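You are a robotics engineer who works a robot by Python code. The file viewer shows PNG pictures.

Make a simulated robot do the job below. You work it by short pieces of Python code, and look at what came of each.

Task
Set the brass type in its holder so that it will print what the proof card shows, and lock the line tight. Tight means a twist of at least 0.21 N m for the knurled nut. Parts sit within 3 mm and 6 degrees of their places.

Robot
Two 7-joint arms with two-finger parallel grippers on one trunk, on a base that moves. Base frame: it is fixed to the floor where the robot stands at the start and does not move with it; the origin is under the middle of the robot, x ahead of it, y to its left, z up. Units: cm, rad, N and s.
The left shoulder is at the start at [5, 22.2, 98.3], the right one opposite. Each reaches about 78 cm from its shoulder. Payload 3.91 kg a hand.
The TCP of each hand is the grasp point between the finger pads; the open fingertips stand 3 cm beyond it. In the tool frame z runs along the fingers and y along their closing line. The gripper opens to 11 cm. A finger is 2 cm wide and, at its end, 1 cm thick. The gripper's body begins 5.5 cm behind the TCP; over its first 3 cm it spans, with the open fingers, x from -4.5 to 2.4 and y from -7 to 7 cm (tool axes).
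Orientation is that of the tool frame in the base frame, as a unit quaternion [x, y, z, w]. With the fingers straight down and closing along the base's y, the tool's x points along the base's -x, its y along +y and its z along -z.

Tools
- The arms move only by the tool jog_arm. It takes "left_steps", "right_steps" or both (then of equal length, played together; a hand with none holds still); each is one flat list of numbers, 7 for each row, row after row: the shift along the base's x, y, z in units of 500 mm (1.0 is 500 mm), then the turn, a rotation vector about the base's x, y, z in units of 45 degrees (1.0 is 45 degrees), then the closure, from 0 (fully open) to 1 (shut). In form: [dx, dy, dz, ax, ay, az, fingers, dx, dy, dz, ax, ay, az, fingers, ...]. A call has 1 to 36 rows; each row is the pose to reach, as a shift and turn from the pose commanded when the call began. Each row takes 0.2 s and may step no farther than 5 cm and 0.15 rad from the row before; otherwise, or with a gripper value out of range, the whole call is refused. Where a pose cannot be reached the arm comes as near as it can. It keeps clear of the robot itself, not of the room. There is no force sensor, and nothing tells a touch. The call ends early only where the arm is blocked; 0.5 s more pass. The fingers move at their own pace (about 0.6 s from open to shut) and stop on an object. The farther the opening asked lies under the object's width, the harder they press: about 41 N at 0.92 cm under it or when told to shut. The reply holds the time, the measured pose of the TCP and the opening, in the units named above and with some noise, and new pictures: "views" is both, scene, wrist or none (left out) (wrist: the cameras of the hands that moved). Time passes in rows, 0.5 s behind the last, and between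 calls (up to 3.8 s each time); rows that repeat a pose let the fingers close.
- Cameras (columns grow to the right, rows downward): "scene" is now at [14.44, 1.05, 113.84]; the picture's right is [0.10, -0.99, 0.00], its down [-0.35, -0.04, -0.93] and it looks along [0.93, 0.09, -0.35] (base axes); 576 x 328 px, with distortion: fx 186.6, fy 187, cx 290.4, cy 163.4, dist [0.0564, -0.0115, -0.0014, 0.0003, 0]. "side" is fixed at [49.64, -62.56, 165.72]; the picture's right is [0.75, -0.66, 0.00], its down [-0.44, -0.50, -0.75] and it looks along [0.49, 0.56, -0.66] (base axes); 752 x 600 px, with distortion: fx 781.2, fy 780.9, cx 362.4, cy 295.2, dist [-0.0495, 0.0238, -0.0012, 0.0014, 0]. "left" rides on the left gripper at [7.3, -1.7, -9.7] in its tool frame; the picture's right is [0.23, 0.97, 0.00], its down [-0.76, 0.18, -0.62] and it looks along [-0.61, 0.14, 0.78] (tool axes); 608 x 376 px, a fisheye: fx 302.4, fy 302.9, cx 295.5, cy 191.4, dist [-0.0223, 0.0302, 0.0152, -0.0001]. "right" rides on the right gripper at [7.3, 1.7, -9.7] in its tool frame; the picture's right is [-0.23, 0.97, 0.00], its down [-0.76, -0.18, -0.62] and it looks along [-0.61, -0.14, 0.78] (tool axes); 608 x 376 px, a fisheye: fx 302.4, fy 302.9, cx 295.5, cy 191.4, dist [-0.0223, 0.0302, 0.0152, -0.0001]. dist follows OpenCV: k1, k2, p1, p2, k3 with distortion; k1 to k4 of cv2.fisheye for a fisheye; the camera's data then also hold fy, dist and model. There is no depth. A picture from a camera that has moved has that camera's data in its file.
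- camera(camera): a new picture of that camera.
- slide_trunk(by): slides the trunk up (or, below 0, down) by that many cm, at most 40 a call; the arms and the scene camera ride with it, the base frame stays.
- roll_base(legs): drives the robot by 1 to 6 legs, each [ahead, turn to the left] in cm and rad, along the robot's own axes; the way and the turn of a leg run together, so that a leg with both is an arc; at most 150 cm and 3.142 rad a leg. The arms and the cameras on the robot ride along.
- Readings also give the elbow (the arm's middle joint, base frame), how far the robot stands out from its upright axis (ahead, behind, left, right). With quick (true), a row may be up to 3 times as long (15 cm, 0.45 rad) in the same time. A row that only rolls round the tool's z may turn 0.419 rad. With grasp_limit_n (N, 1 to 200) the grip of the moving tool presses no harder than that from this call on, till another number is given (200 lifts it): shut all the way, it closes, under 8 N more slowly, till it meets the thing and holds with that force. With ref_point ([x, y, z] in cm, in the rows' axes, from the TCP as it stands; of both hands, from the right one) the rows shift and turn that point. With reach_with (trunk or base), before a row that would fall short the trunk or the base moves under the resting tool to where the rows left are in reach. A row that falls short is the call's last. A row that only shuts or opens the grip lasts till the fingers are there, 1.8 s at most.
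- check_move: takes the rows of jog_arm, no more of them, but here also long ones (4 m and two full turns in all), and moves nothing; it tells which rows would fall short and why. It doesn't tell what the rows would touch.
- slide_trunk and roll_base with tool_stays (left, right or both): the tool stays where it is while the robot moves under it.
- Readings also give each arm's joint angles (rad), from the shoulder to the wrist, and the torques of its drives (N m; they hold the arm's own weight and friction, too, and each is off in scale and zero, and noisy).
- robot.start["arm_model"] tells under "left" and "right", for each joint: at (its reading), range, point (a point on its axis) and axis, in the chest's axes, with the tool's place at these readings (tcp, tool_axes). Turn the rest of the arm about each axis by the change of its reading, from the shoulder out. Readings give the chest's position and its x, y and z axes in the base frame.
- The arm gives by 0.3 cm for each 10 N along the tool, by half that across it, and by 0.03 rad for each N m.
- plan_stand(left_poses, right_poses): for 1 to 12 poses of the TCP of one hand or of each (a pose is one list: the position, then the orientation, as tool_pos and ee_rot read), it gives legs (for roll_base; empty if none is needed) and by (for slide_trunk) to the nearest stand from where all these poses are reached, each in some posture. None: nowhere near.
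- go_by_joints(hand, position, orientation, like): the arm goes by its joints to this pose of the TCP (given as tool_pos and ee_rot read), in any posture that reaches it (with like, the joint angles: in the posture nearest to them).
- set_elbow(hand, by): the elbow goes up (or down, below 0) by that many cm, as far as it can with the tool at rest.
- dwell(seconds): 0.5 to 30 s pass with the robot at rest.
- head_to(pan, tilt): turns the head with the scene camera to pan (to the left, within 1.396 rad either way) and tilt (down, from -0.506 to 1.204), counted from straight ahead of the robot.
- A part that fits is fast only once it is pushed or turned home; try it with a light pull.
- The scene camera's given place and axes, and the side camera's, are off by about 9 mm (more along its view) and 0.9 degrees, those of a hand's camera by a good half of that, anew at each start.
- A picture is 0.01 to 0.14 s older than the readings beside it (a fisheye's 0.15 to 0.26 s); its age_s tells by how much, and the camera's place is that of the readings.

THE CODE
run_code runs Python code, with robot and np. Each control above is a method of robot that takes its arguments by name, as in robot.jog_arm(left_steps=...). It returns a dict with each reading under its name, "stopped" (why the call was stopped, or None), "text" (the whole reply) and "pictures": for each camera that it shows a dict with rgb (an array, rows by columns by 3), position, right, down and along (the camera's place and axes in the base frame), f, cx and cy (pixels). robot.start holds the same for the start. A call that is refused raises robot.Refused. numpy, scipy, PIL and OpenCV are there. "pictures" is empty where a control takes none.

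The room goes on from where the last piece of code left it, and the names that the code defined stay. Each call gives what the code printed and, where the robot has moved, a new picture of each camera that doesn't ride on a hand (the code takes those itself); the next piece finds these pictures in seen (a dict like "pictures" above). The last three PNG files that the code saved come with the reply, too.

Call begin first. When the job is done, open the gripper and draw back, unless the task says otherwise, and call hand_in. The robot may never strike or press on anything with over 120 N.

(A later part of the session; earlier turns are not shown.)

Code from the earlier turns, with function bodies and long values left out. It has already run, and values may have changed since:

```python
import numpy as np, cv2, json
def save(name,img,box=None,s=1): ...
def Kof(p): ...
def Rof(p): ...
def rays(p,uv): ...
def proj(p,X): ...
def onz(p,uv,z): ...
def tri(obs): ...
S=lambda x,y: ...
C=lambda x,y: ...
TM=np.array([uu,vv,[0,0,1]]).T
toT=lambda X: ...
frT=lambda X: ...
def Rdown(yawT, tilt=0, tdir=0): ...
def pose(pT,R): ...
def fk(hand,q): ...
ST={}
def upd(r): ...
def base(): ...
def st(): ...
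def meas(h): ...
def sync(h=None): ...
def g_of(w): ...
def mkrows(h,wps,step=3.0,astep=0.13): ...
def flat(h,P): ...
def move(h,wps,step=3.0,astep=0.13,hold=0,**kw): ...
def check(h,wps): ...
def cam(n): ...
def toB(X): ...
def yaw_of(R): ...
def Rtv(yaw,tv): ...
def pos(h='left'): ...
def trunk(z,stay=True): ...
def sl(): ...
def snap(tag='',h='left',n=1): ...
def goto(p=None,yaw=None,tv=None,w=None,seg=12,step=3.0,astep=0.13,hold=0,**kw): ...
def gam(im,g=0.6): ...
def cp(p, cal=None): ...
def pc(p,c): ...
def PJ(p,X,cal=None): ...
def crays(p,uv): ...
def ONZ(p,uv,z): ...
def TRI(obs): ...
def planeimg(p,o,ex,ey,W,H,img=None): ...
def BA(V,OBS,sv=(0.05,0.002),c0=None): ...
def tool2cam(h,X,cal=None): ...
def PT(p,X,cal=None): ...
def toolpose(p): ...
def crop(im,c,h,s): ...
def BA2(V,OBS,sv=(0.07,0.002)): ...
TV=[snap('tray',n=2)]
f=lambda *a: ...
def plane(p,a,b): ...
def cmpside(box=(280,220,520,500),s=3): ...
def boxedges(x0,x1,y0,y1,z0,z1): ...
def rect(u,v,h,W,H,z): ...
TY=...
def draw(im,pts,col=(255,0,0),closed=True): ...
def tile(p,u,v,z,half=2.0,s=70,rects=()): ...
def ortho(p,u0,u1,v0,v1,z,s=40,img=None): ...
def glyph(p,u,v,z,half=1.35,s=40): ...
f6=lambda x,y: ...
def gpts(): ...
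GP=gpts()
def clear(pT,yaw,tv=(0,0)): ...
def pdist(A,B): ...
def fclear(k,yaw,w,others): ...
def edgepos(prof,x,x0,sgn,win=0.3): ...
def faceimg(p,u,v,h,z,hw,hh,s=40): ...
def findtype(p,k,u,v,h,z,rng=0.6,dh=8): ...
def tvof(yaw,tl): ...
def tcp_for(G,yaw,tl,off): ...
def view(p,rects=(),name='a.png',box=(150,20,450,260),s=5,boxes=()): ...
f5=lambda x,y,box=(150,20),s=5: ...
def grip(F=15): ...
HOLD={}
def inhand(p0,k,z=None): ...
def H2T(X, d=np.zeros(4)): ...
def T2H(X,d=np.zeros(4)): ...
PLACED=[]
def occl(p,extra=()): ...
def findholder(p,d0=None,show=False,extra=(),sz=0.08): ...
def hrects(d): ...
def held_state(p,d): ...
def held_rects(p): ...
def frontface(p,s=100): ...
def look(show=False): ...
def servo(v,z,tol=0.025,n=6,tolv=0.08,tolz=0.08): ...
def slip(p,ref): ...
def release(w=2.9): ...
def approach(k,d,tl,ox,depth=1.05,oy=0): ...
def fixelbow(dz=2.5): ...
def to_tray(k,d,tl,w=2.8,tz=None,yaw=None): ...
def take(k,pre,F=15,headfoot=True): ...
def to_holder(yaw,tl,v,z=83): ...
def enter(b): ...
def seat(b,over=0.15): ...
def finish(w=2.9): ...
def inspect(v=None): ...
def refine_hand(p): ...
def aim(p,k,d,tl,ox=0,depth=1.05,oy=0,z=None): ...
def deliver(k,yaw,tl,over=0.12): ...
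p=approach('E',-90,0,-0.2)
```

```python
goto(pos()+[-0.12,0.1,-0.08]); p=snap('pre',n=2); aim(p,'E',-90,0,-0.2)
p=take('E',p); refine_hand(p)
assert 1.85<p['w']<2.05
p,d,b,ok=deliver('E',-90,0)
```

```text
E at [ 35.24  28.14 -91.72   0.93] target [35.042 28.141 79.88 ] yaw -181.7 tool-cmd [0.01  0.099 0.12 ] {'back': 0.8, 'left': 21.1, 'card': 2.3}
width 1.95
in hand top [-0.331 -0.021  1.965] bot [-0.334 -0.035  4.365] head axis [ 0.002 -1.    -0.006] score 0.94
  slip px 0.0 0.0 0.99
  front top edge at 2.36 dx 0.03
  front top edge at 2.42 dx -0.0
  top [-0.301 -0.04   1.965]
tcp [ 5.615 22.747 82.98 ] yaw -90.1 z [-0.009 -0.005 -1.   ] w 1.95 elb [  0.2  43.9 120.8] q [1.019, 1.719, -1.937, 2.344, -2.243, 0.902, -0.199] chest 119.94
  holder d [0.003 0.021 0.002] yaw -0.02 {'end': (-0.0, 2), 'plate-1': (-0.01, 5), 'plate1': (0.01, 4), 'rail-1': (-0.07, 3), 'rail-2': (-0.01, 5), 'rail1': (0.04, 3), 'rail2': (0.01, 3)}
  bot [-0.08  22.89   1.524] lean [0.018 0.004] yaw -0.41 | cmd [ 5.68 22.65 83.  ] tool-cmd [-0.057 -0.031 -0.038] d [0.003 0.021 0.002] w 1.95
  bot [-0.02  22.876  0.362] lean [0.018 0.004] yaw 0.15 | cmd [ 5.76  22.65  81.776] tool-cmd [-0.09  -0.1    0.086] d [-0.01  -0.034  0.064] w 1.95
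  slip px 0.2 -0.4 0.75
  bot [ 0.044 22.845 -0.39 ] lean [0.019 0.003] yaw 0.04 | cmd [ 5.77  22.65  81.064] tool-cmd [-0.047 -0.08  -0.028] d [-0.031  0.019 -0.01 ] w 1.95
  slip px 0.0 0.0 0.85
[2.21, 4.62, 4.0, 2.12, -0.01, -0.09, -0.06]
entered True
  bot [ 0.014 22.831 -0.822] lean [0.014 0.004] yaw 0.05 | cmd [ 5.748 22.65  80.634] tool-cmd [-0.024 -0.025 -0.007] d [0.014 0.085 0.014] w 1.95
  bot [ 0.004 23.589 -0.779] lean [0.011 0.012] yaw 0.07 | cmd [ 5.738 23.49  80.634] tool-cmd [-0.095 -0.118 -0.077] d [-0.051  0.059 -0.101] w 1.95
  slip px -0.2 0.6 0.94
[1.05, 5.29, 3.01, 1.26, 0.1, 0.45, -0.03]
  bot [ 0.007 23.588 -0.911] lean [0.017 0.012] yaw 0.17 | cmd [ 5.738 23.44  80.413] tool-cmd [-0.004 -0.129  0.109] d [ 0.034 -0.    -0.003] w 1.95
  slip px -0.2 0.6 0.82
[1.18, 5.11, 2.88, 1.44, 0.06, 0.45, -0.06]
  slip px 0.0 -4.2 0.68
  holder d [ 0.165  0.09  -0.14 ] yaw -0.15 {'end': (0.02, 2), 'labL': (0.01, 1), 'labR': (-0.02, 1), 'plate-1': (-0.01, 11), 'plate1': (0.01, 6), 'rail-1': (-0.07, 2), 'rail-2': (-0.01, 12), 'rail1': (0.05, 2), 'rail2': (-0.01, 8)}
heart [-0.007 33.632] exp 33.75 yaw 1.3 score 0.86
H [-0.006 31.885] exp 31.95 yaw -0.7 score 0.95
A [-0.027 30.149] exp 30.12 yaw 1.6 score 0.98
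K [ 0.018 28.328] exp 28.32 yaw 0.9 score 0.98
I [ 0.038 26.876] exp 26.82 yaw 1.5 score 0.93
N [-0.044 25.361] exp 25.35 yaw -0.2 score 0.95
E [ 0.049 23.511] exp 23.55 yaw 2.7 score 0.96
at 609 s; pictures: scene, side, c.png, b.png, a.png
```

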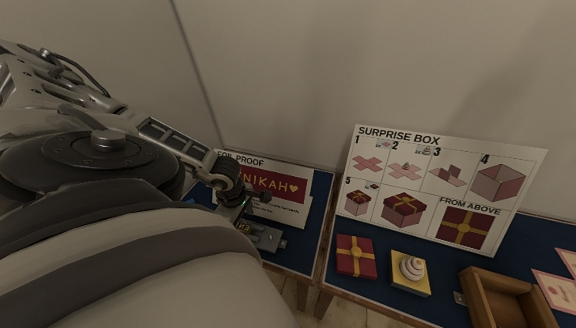

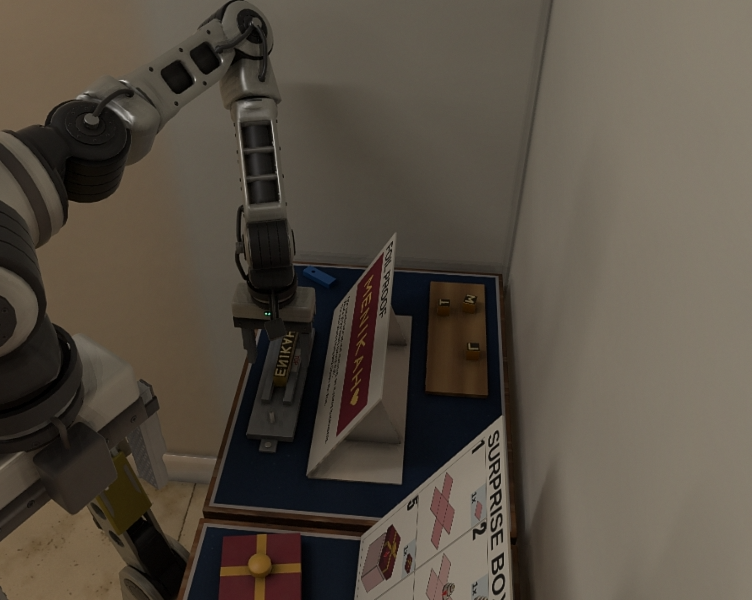

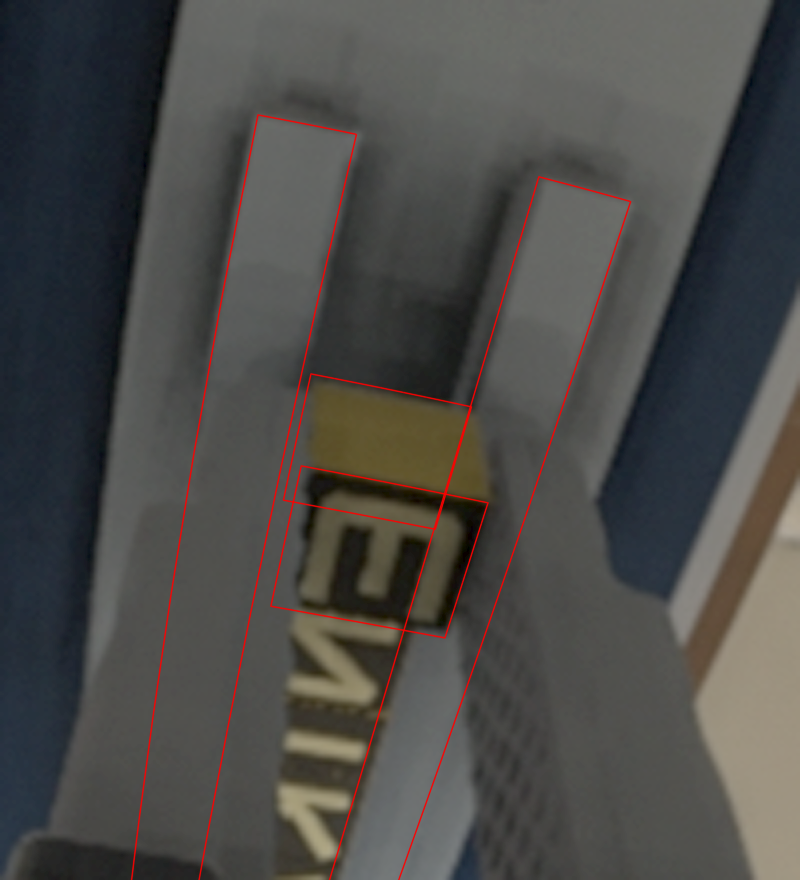

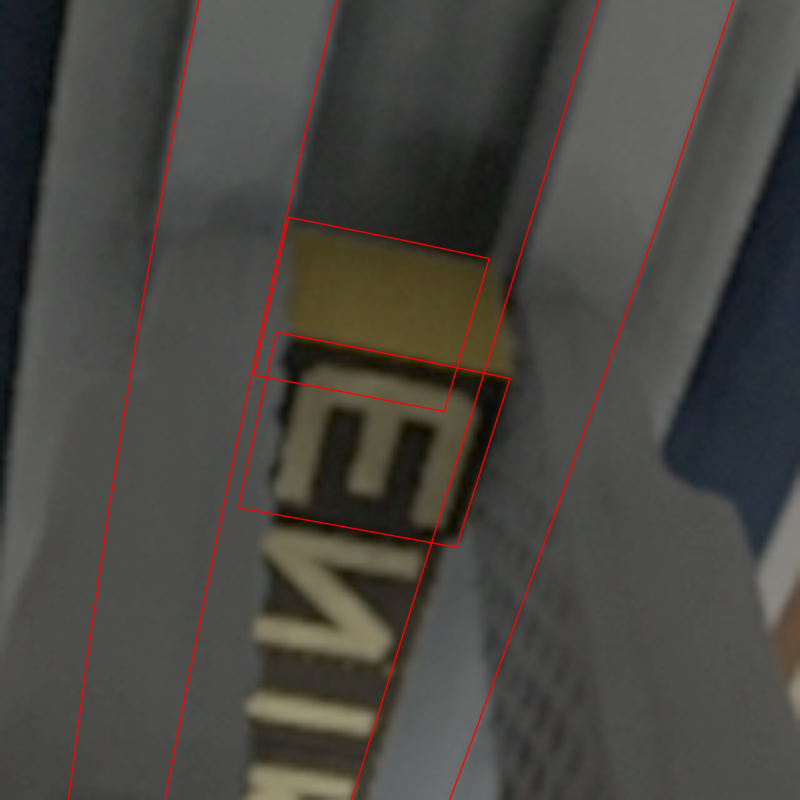

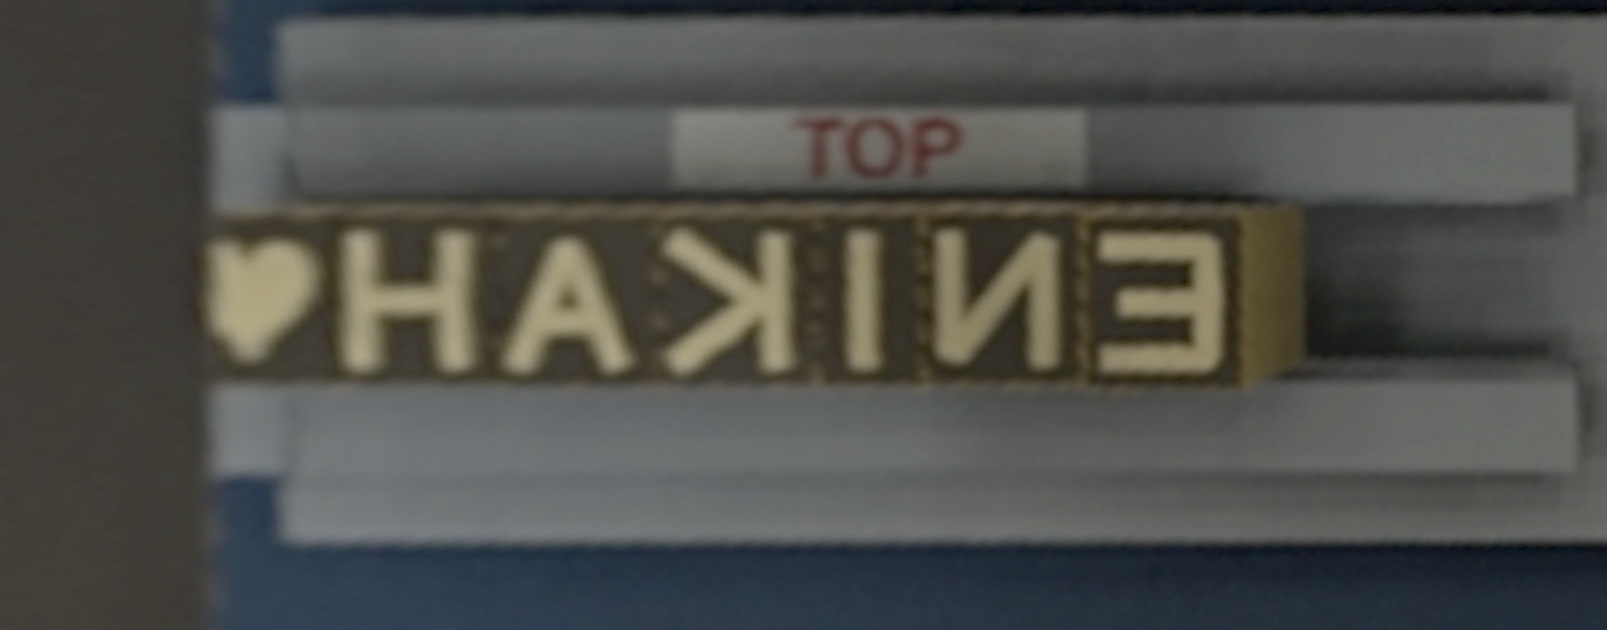

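```python
PLACED[-1]=('E',22.63)
ROLL=0
def tvof(yaw,tl):
    a=np.radians(yaw); return tl*np.array([np.cos(a),np.sin(a)])+ROLL*np.array([np.sin(a),-np.cos(a)])
ROLL=-2.5
TY['M'][:2]=[34.4,43.75]
to_tray('M',-90,0,tz=111,yaw=-100); p=approach('M',-90,0,-0.05)
```

```text
[34.295 43.769 79.878] {'back': 0.8, 'left': 6.0, 'card': 9.8}
tcp [ 33.76   43.112 101.49 ] yaw -100.1 z [ 0.033 -0.014 -0.999] w 2.78 elb [  4.3  41.8 119.9] q [1.227, 1.566, -1.199, 1.044, -1.573, 1.56, -1.74] chest 119.85
M at [ 34.53  43.84 -10.47   0.94] target [34.42  43.809 79.878] yaw -100.5 tool-cmd [ 0.068 -0.027 -0.011] {'back': 0.7, 'left': 5.9, 'card': 9.8}
M at [ 34.36  43.74 -10.61   0.94] target [34.245 43.713 79.878] yaw -100.6 tool-cmd [-0.037 -0.11  -0.047] {'back': 0.9, 'left': 6.0, 'card': 9.6}
M at [ 34.33  43.81 -10.41   0.96] target [34.216 43.778 79.878] yaw -100.4 tool-cmd [-0.182  0.009 -0.023] {'back': 0.9, 'left': 6.0, 'card': 9.6}
tcp [34.185 43.863 79.9  ] yaw -100.4 z [ 0.045 -0.009 -0.999] w 2.78 elb [  6.7  39.7 108.5] q [0.963, 1.447, -1.363, 0.876, -1.351, 1.18, -1.843] chest 111.01
miss in tool axes [-0.003 -0.128  0.016]
at 626 s; pictures: scene, side, a.png
```

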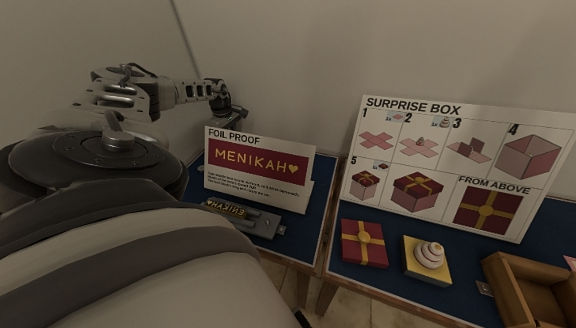

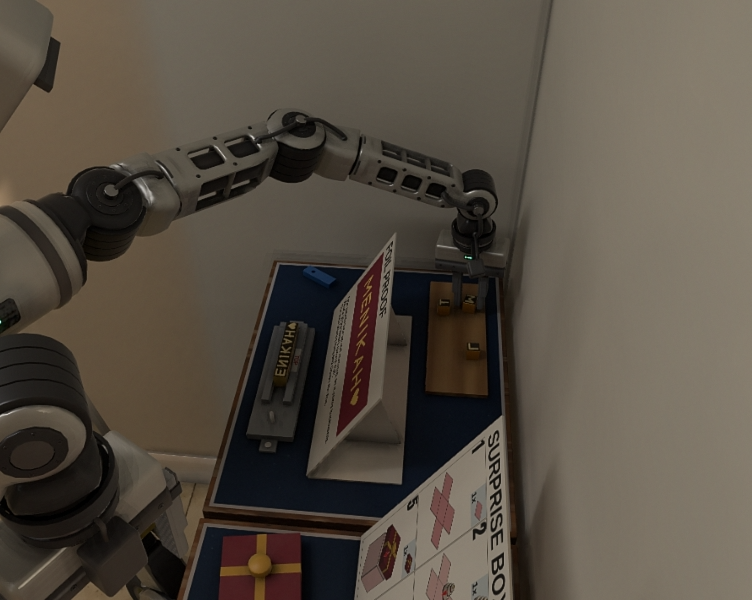

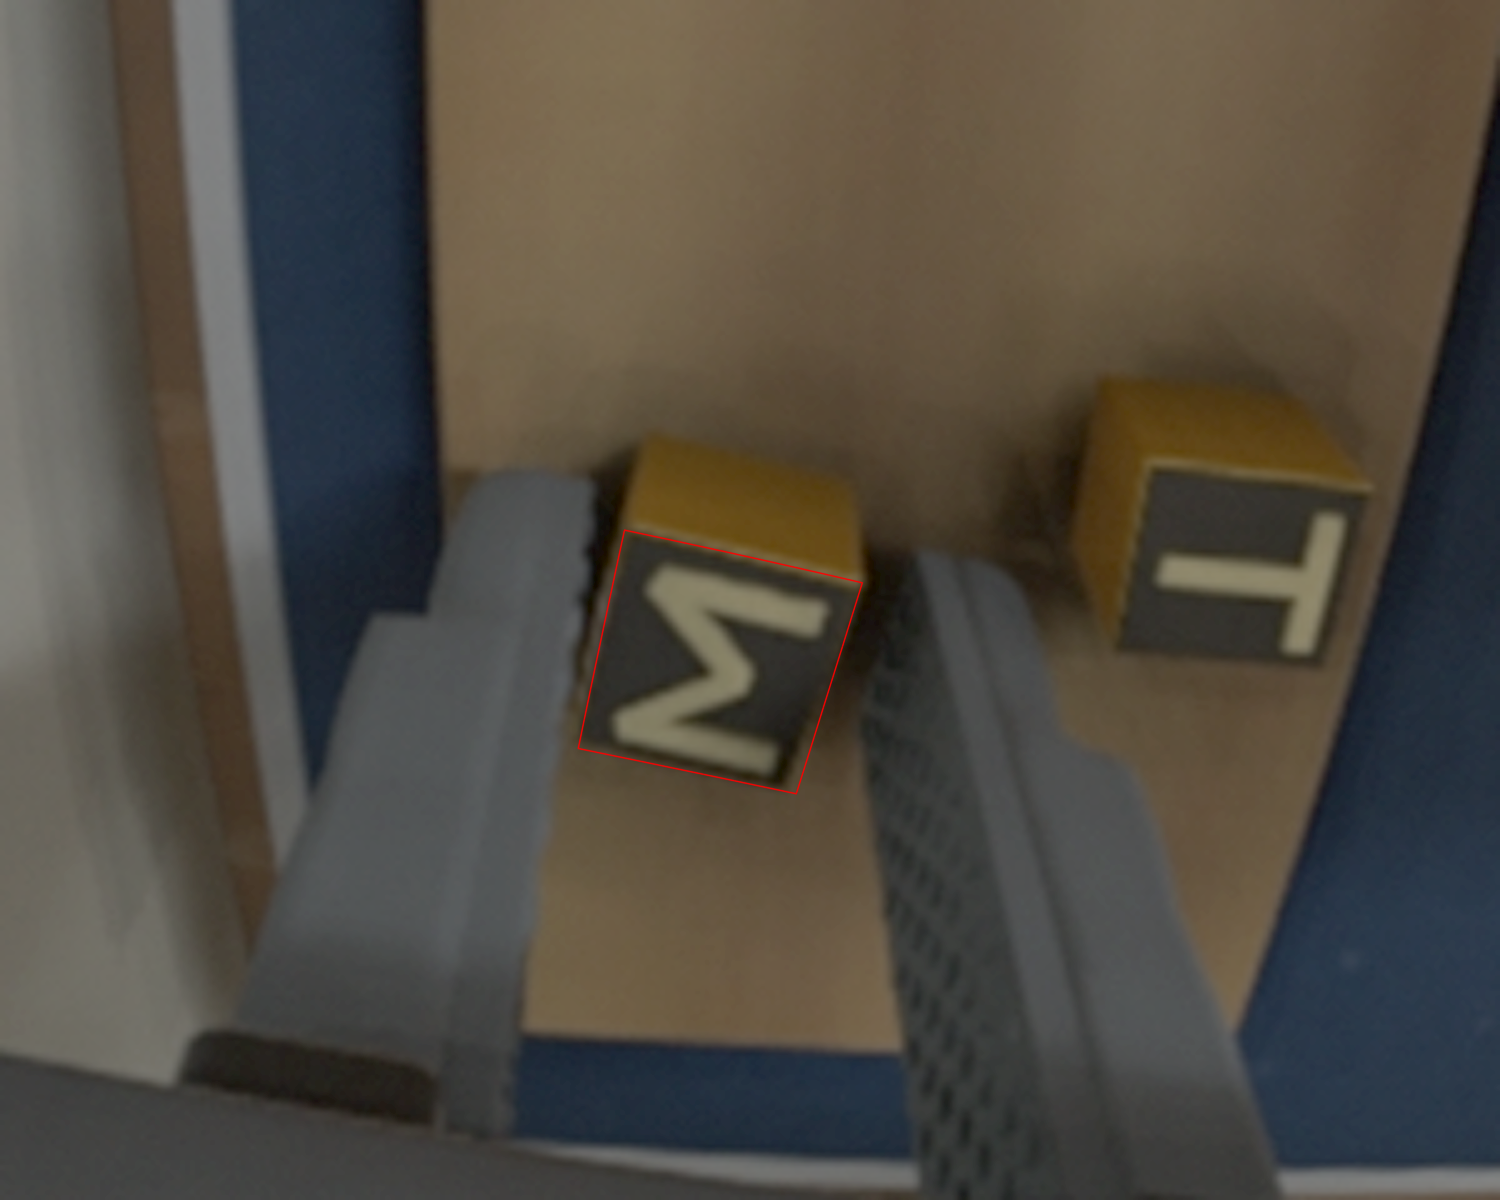

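```python
p=take('M',p); refine_hand(p); ROLL=0
assert 1.85<p['w']<2.05
im,ys,zs=frontface(p); ch=im[...,0].astype(float)-im[...,2]
p,d,b,ok=deliver('M',-90,0,0.15)
```

```text
width 1.95
in hand top [-0.053 -0.147  1.966] bot [-0.054 -0.038  4.364] head axis [-0.001 -0.999  0.045] score 0.96
  slip px 0.0 0.0 0.99
  front top edge at 2.47 dx -0.025
  front top edge at 2.42 dx -0.0
  top [-0.078 -0.04   1.966]
tcp [ 5.533 20.706 82.92 ] yaw -90.4 z [ 0.001  0.008 -1.   ] w 1.95 elb [  2.9  42.4 120.5] q [0.904, 1.599, -1.862, 2.321, -2.33, 0.922, -0.059] chest 121.78
  holder d [ 0.103  0.127 -0.016] yaw -0.09 {'end': (-0.0, 2), 'plate-1': (-0.0, 4), 'plate1': (-0.0, 5), 'rail-2': (-0.01, 3), 'rail2': (-0.01, 1)}
  bot [-0.191 20.698  1.599] lean [-0.006 -0.017] yaw -0.59 | cmd [ 5.68 20.63 83.  ] tool-cmd [-0.11   0.086  0.016] d [ 0.103  0.127 -0.016] w 1.95
  bot [ 0.04  20.987  0.384] lean [-0.005 -0.017] yaw 0.42 | cmd [ 5.87  20.863 81.701] tool-cmd [-0.106 -0.028  0.145] d [ 0.069 -0.043  0.028] w 1.95
  bot [ 0.007 20.98   0.326] lean [-0.003 -0.02 ] yaw -0.08 | cmd [ 5.83  20.863 81.616] tool-cmd [-0.218  0.095  0.14 ] d [-0.067  0.092 -0.002] w 1.95
  slip px -0.2 -0.2 0.88
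  bot [-0.018 20.912 -0.419] lean [-0.001 -0.015] yaw -0.08 | cmd [ 5.826 20.863 80.941] tool-cmd [-0.188 -0.063  0.027] d [-0.022 -0.007 -0.047] w 1.95
  slip px -0.2 0.0 0.92
[2.72, 4.97, 3.79, 2.35, 0.04, -0.06, -0.09]
entered True
  bot [ 0.033 20.905 -0.746] lean [-0.01  -0.017] yaw -0.12 | cmd [ 5.835 20.863 80.539] tool-cmd [-0.186 -0.136  0.059] d [-0.052 -0.069 -0.089] w 1.95
  bot [ 0.032 21.605 -0.831] lean [-0.014 -0.017] yaw -0.11 | cmd [ 5.816 21.637 80.539] tool-cmd [-0.078  0.021  0.021] d [ 0.046  0.163 -0.042] w 1.95
  slip px 0.0 0.2 0.94
[2.52, 4.81, 3.47, 2.54, 0.15, 0.0, -0.09]
  bot [ 0.035 21.609 -0.965] lean [-0.012 -0.017] yaw -0.16 | cmd [ 5.816 21.587 80.371] tool-cmd [-0.092 -0.057  0.044] d [ 0.036  0.029 -0.053] w 1.95
  slip px 0.0 0.0 0.88
[2.74, 4.94, 3.88, 2.24, 0.01, -0.09, -0.09]
  slip px 0.2 -4.2 0.82
  holder d [-0.003  0.064  0.084] yaw -0.05 {'end': (0.01, 2), 'labR': (-0.03, 1), 'plate-1': (0.0, 11), 'plate1': (0.01, 8), 'rail-2': (-0.01, 12), 'rail2': (-0.02, 6)}
heart [-0.636 33.974] exp 33.75 yaw 8.0 score 0.23
H [-0.003 31.899] exp 31.95 yaw -0.4 score 0.64
A [-0.04  30.162] exp 30.12 yaw 1.3 score 0.97
K [ 0.016 28.328] exp 28.32 yaw 0.8 score 0.98
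I [ 0.031 26.881] exp 26.82 yaw 1.5 score 0.92
N [-0.069 25.358] exp 25.35 yaw 0.0 score 0.94
E [ 0.044 23.511] exp 23.53 yaw 3.2 score 0.95
M [-0.022 21.412] exp 21.53 yaw 1.7 score 0.97
at 661 s; pictures: scene, side, c.png, b.png, a.png
```

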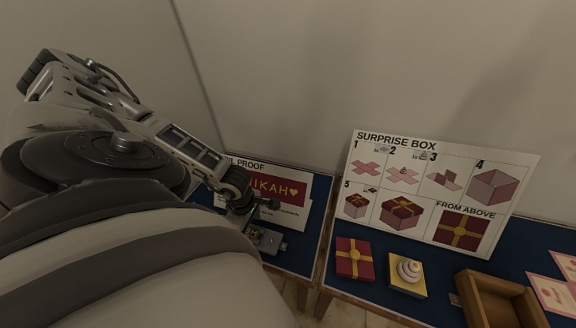

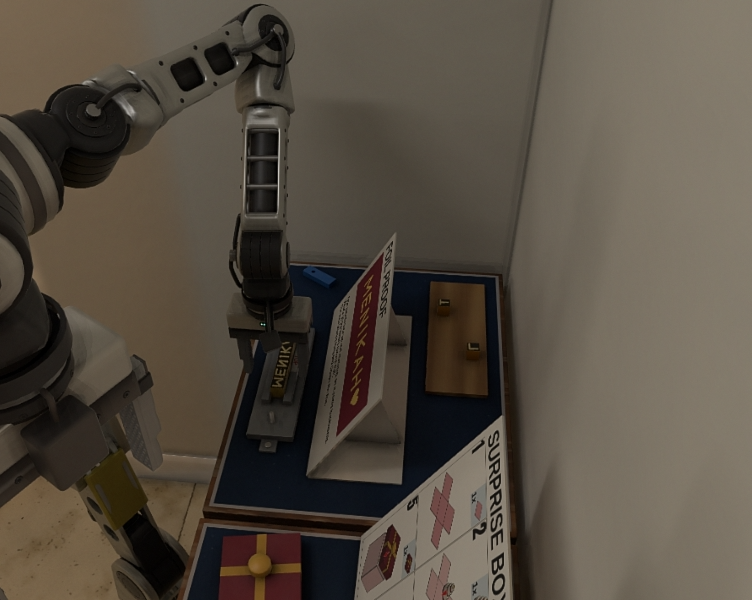

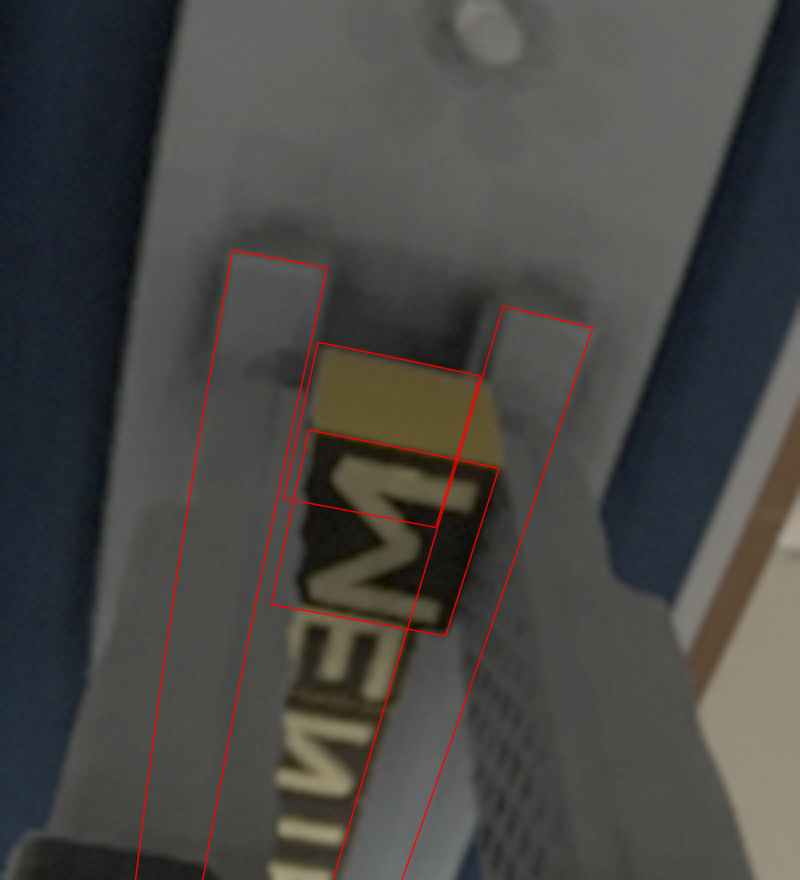

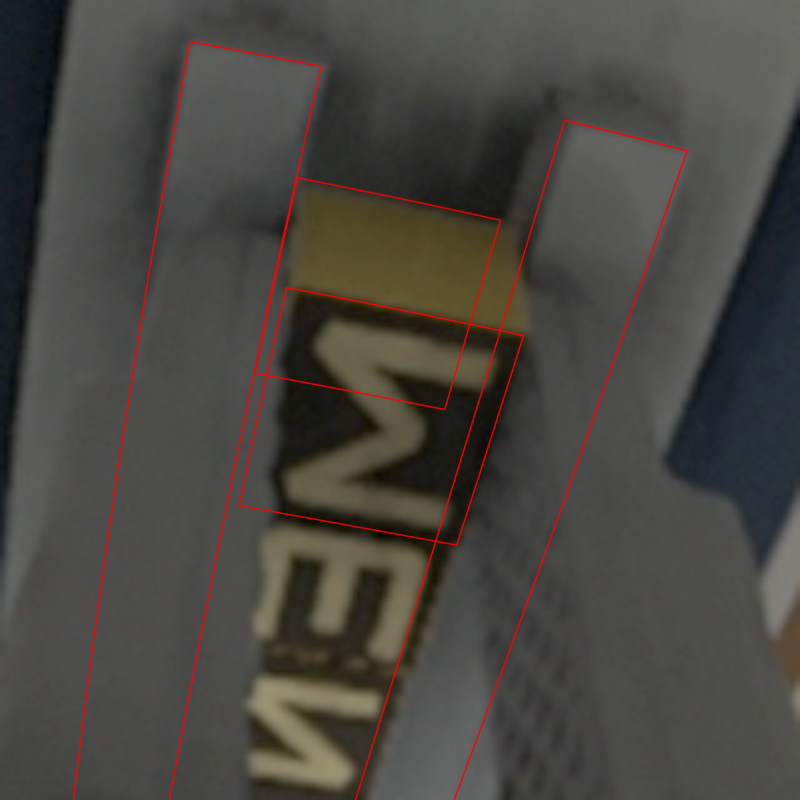

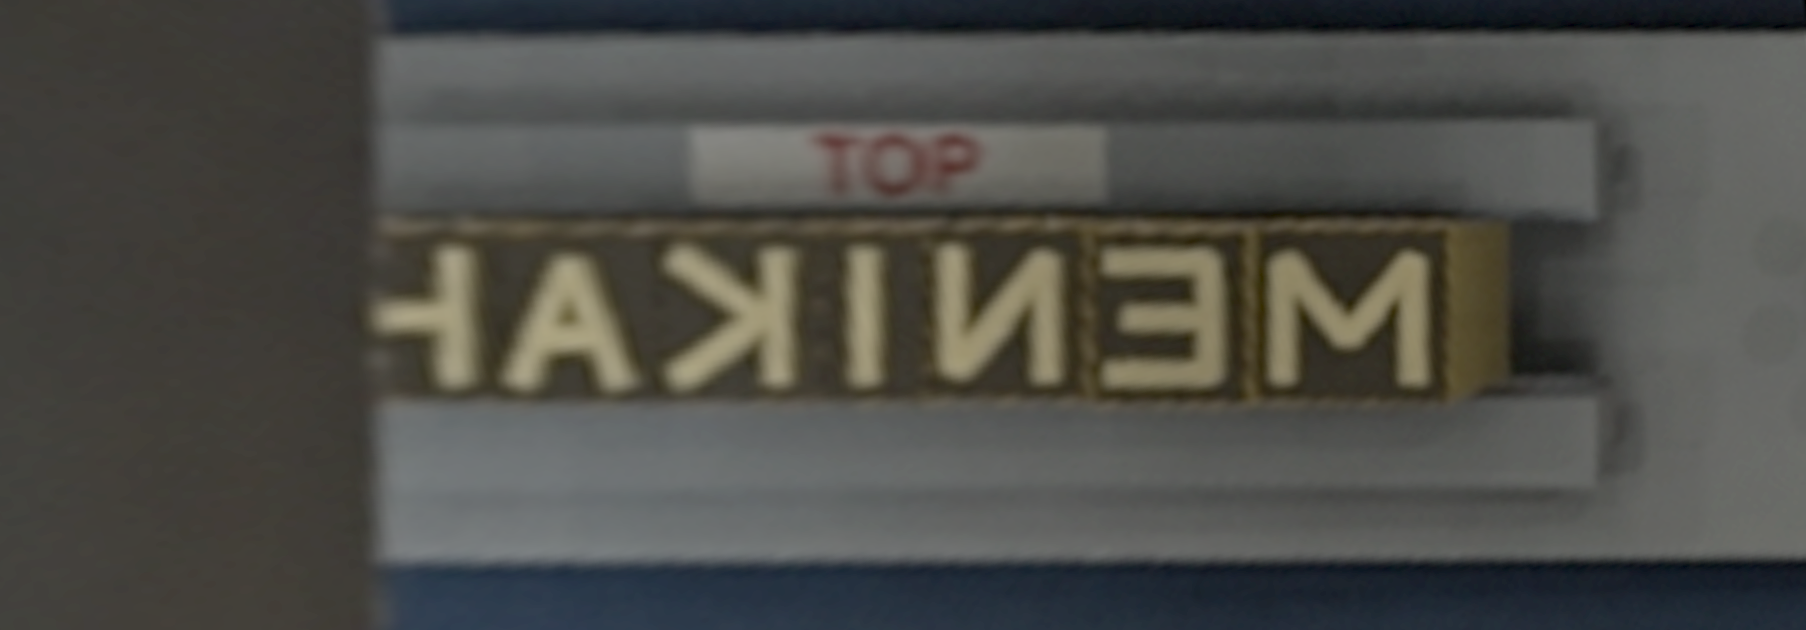

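```python
PLACED[-1]=('M',20.31)
goto([5.72,18.7,83.3],w=0.5,hold=3); goto([5.72,18.7,80.5],step=0.7)
def lookfree():
    p=snap('h',n=2); d=findholder(p,sz=0.05); Rt,t=toolpose(p); tip=T2H(t+Rt@[0,0,3],d)[0]; print('  tip',tip,'cmd',pos(),'tq',ST['left_joint torques']); return p,d,tip
p,d,tip=lookfree()
goto(pos()+[-tip[0],0,0.3-tip[2]],step=0.2)
for vt in(19.3,19.5,19.65):
    goto(pos()+[0,vt-tip[1],0],step=0.15); p,d,tip=lookfree()
    if vt-tip[1]>0.15 or ST['left_joint torques'][5]>0.9: break
view(p,hrects(d),name='b.png',box=(200,20,400,240),s=4)
goto(pos()+[0,-0.7,0],step=0.3); goto(pos()+[0,0,3],step=1)
goto([5.7,22,86],w=8); p=snap('chk',n=3); SV=[p]
p,d=inspect(25.5)
```

```text
tip [-0.226 18.8    0.495] cmd [ 5.72 18.7  80.5 ] tq [3.3, 4.72, 4.08, 2.09, 0.09, -0.15, -0.13]
  tip [ 0.019 19.229  0.384] cmd [ 5.946 19.2   80.305] tq [3.07, 4.54, 3.84, 2.37, -0.03, -0.09, -0.06]
  tip [ 0.053 19.46   0.417] cmd [ 5.946 19.471 80.305] tq [3.26, 4.95, 3.97, 2.15, 0.0, -0.02, -0.08]
  tip [ 0.057 19.52   0.414] cmd [ 5.946 19.662 80.305] tq [2.39, 6.47, 3.22, 1.12, -0.01, 0.71, -0.06]
  holder d [-0.024  0.152 -0.025] yaw -0.04 {'labR': (-0.0, 1), 'plate-1': (-0.0, 10), 'plate1': (0.01, 6), 'rail-2': (0.0, 13), 'rail2': (-0.01, 8)}
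heart [-0.003 33.698] exp 33.75 yaw 4.8 score 0.93
H [-0.001 31.912] exp 31.95 yaw -0.9 score 0.97
A [-0.029 30.165] exp 30.12 yaw 1.9 score 0.98
K [ 0.021 28.33 ] exp 28.32 yaw 0.7 score 0.97
I [ 0.036 26.878] exp 26.82 yaw 1.0 score 0.92
N [-0.062 25.357] exp 25.35 yaw -0.8 score 0.96
E [ 0.044 23.525] exp 23.53 yaw 2.8 score 0.96
M [-0.022 21.484] exp 21.41 yaw 1.9 score 0.96
at 680 s; pictures: scene, side, b.png, a.png
```

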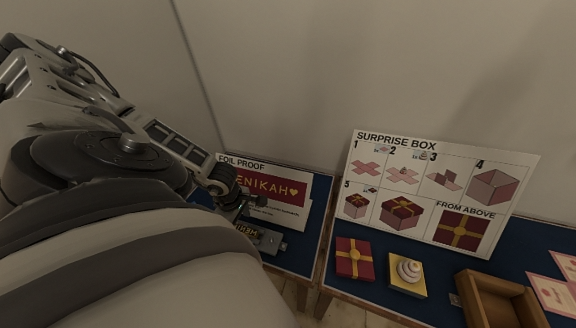

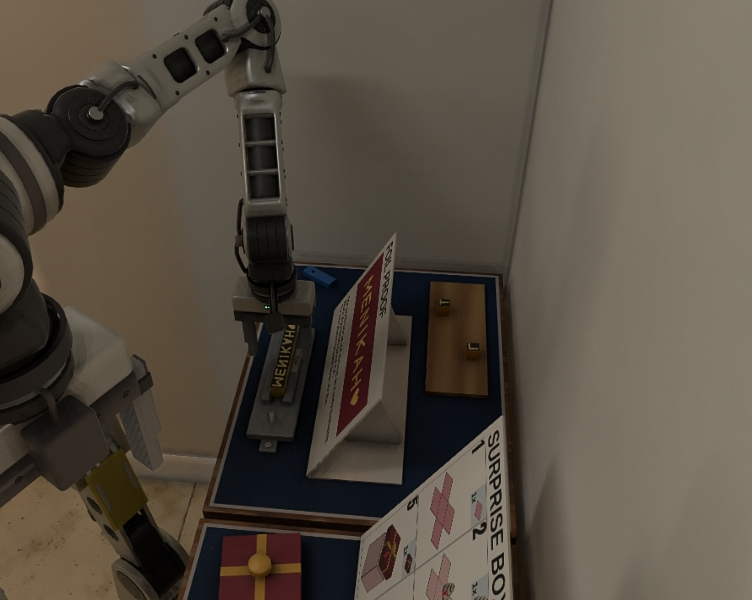

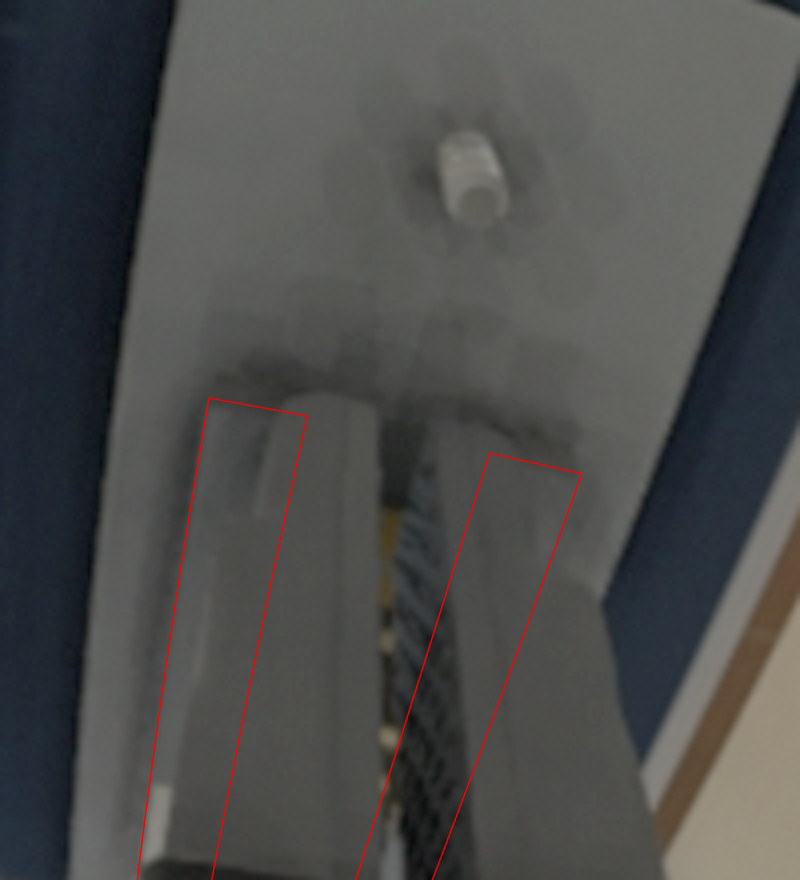

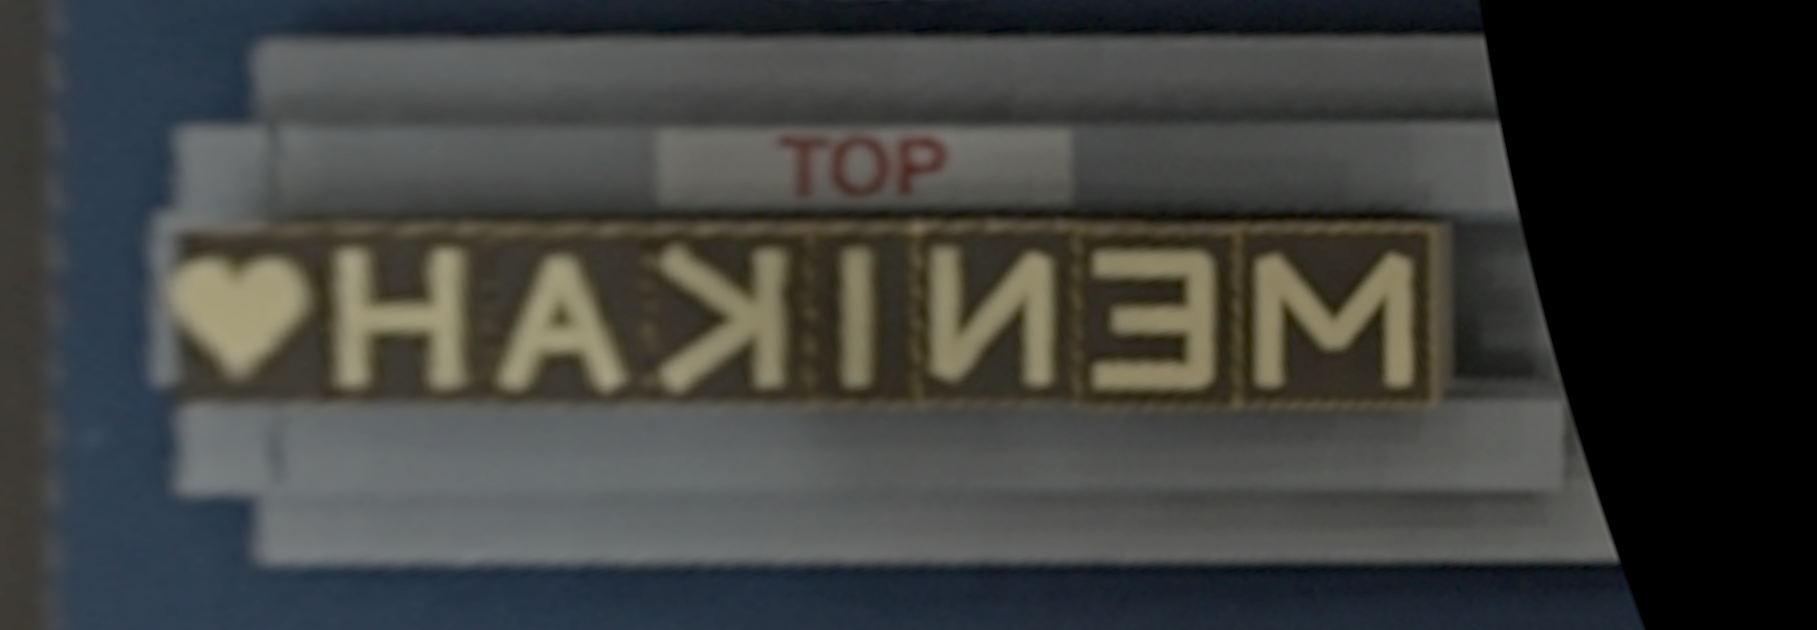

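```python
goto([6,30,87],w=9); goto([6.5,42,87]); sl(); BV=[snap('blk',n=2)]
goto([7,48,84]); sl(); BV.append(snap('blk',n=3))
goto([9,44,87],yaw=-140); sl(); BV.append(snap('blk',n=3))
save('a.png',np.vstack([gam(ortho(p,2,22,44,55,76.1,50)) for p in BV]).transpose(1,0,2)[::-1].copy() if False else np.hstack([gam(ortho(p,2,22,44,55,76.1,50)) for p in BV]))
view(BV[1],name='b.png',box=(150,20,450,260),s=4)
```

```text
tcp [ 6.476 42.335 87.08 ] yaw -90.2 z [ 0.002  0.006 -1.   ] w 8.98 elb [ -7.1  44.4 131.4] q [0.712, 2.105, -1.827, 1.993, -1.532, 0.487, -1.239] chest 121.73
tcp [ 6.99  48.057 84.21 ] yaw -90.2 z [ 0.002  0.006 -1.   ] w 8.98 elb [ -6.3  45.2 128.5] q [0.845, 2.023, -2.011, 1.731, -1.244, 0.463, -1.616] chest 121.73
tcp [ 8.904 44.065 87.21 ] yaw -140.0 z [ 0.008 -0.    -1.   ] w 8.98 elb [ -8.   45.3 129.6] q [0.88, 2.091, -1.876, 1.881, -1.452, 0.6, -2.243] chest 121.81
at 690 s; pictures: scene, side, a.png, b.png
```

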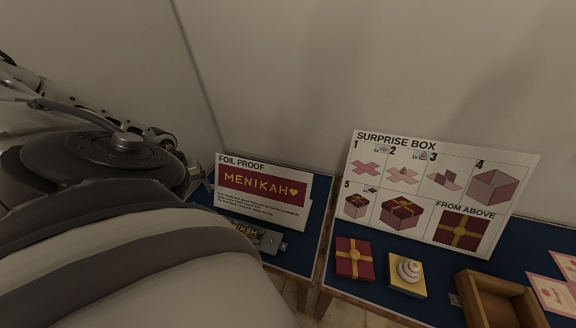

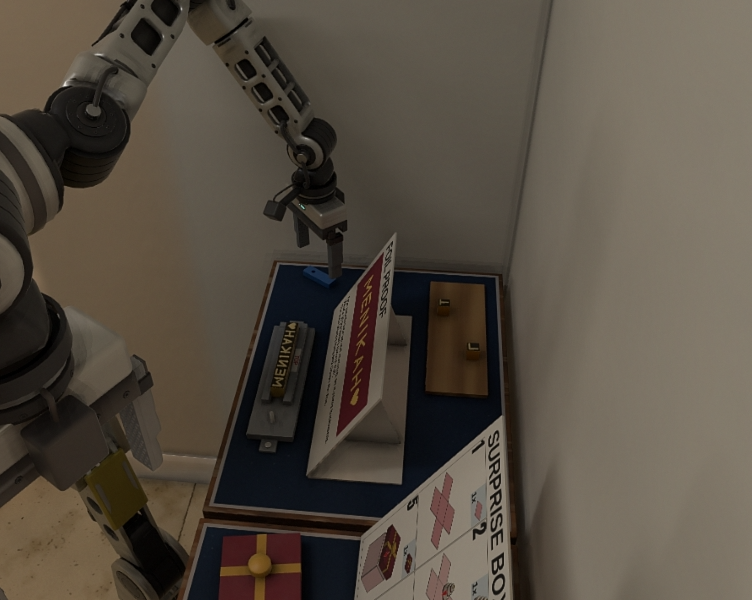

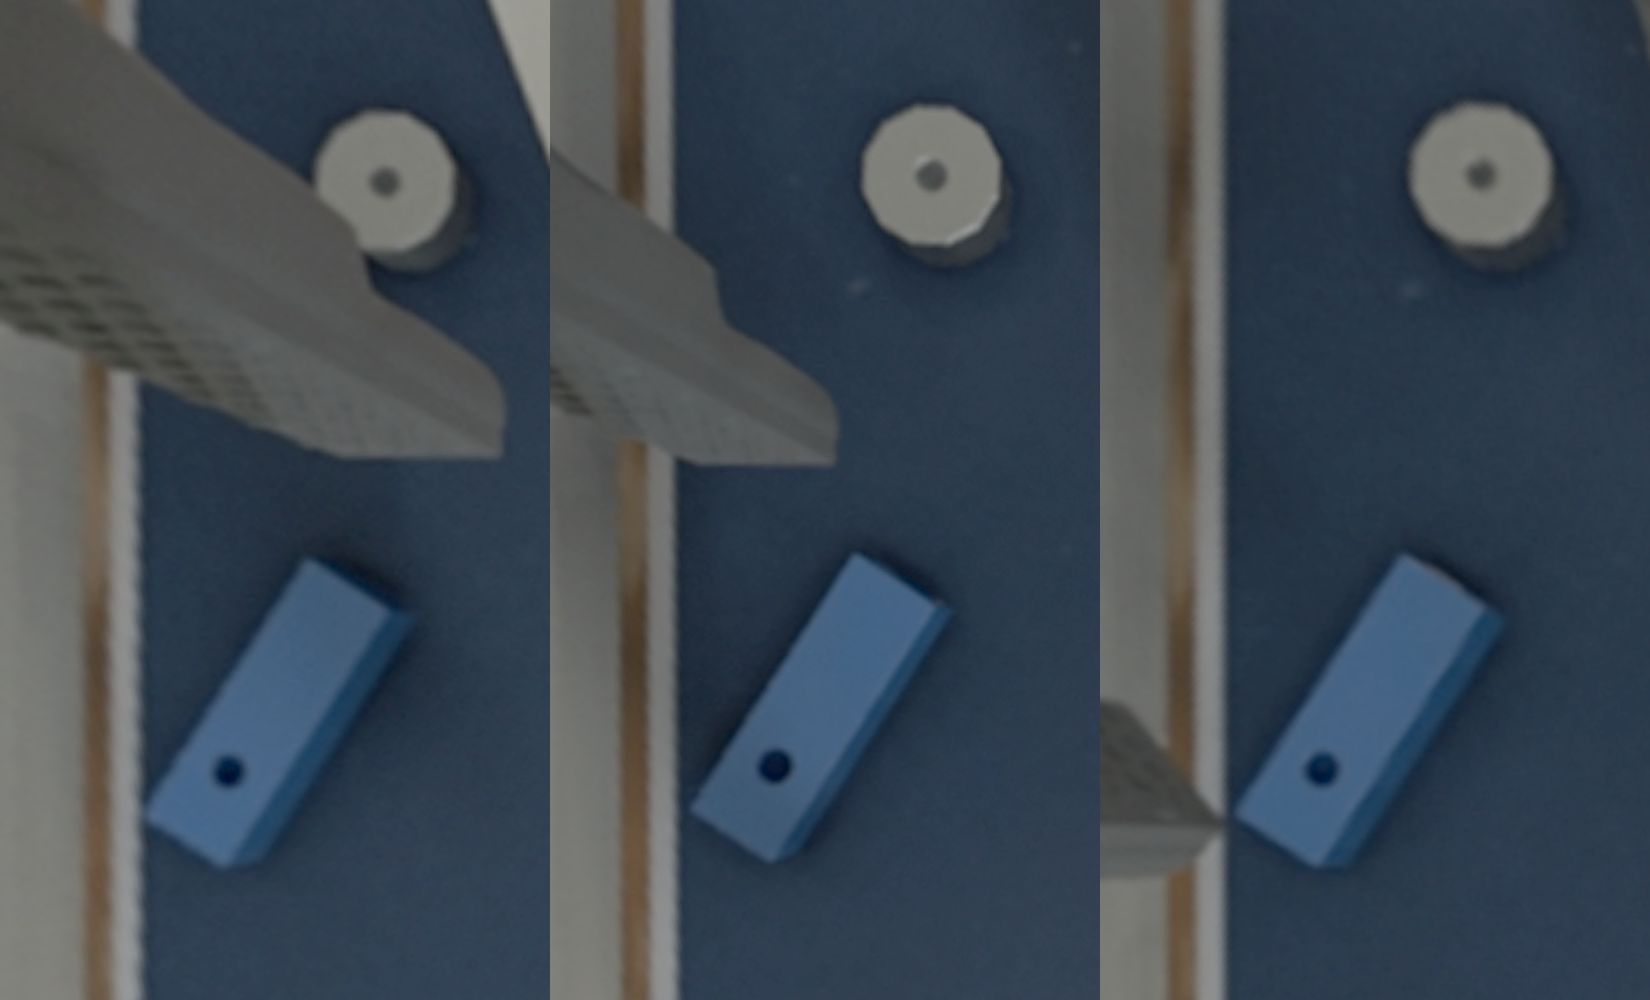

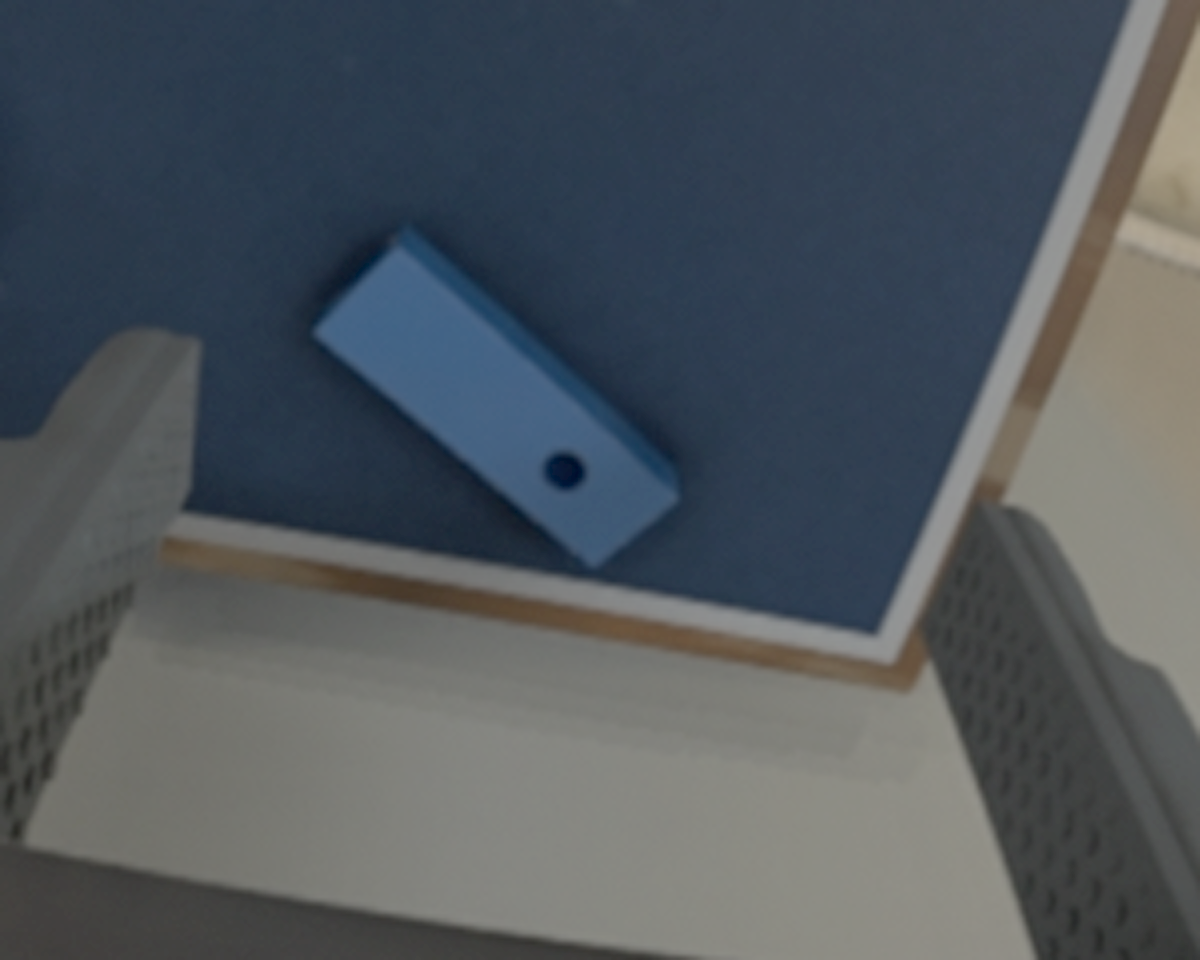

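```python
def o2px(p,x,y,u1=22,v1=55,s=50,z=76.1): return PJ(p,[u1-y/s,v1-x/s,z])[0]
for nm,pts in [('hole',[(228,771),(225,766),(222,769)]),('blk top',[(391,609),(390,607),(385,606)]),('blk bot',[(413,618),(403,609),(404,622)]),('nut',[(385,183),(381,175),(381,174)])]:
    print(nm,TRI([(q,o2px(q,*a)) for q,a in zip(BV,pts)]))
for q,a,b_ in [(BV[0],(391,609),(413,618)),(BV[2],(385,606),(404,622)),(BV[2],(222,866),(245,868))]:
    X=ONZ(q,[o2px(q,*a)],76.1)[0]; zs=np.arange(74,76.1,0.02); e=np.linalg.norm(PJ(q,[[X[0],X[1],z] for z in zs])-o2px(q,*b_),axis=1); print('bottom',zs[e.argmin()],e.min())
print(TRI([(TV[1],f(890,448)),(TV[0],f(846,551))]+[(q,o2px(q,*a)) for q,a in zip(BV,[(385,183),(381,175),(381,174)])]))
def clear2(pT,yaw,tv=(0,0),w=3):
    F=np.array([[x,s*(w/2+1.6),z] for x in(-1,1) for s in(-1,1) for z in(1,-5.5)])
    X=np.r_[GP,F]@(TM.T@Rtv(yaw,np.array(tv,float))).T+pT
    # card slab from (12.5,75) to (22,93), v up to 41.4
    a=np.array([12.5,75]); e=np.array([9.5,18]); t=np.clip((X[:,[0,2]]-a)@e/(e@e),0,1); dd=np.linalg.norm(X[:,[0,2]]-a-t[:,None]*e,axis=1); dc=np.hypot(dd,np.clip(X[:,1]-41.4,0,None))
    return dict(left=round(float(55.3-X[:,1].max()),1),card=round(float(dc.min()),1))
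for tl in(0,-8,-12):
    T=tcp_for([7.86,49.72,75.55],-123.5,tl,[0,0,3]); print(tl,T,clear2(T,-123.5,tvof(-123.5,tl),7))
    T=tcp_for([5.5,44,75.55],-65,tl,[0,0,3]); print(clear2(T,-65,tvof(-65,tl),7))
save('a.png',gam(ortho(BV[1],16,21,45,50,76.1,200)))
```

```text
hole (array([ 6.618, 50.656, 75.848]), [0.062, 0.039, 0.05])
blk top (array([ 9.85 , 47.222, 76.111]), [0.052, 0.027, 0.07])
blk bot (array([ 9.804, 47.292, 75.105]), [0.08, 0.099, 0.036])
nut (array([18.37 , 47.295, 76.237]), [0.1, 0.052, 0.05])
bottom 75.25999999999975 1.4127104979901766
bottom 75.05999999999979 1.1570985750468994
bottom 75.27999999999975 0.5895535536765567
(array([18.589, 47.444, 75.845]), [0.024, 0.069, 0.107, 0.054, 0.089])
0 [ 7.86 49.72 78.55] {'left': 0.2, 'card': 5.1}
{'left': 5.9, 'card': 4.8}
-8 [ 7.63  49.372 78.521] {'left': 1.3, 'card': 4.9}
{'left': 7.6, 'card': 4.5}
-12 [ 7.516 49.2   78.484] {'left': 1.8, 'card': 4.8}
{'left': 8.2, 'card': 4.0}
at 690 s; pictures: a.png
```

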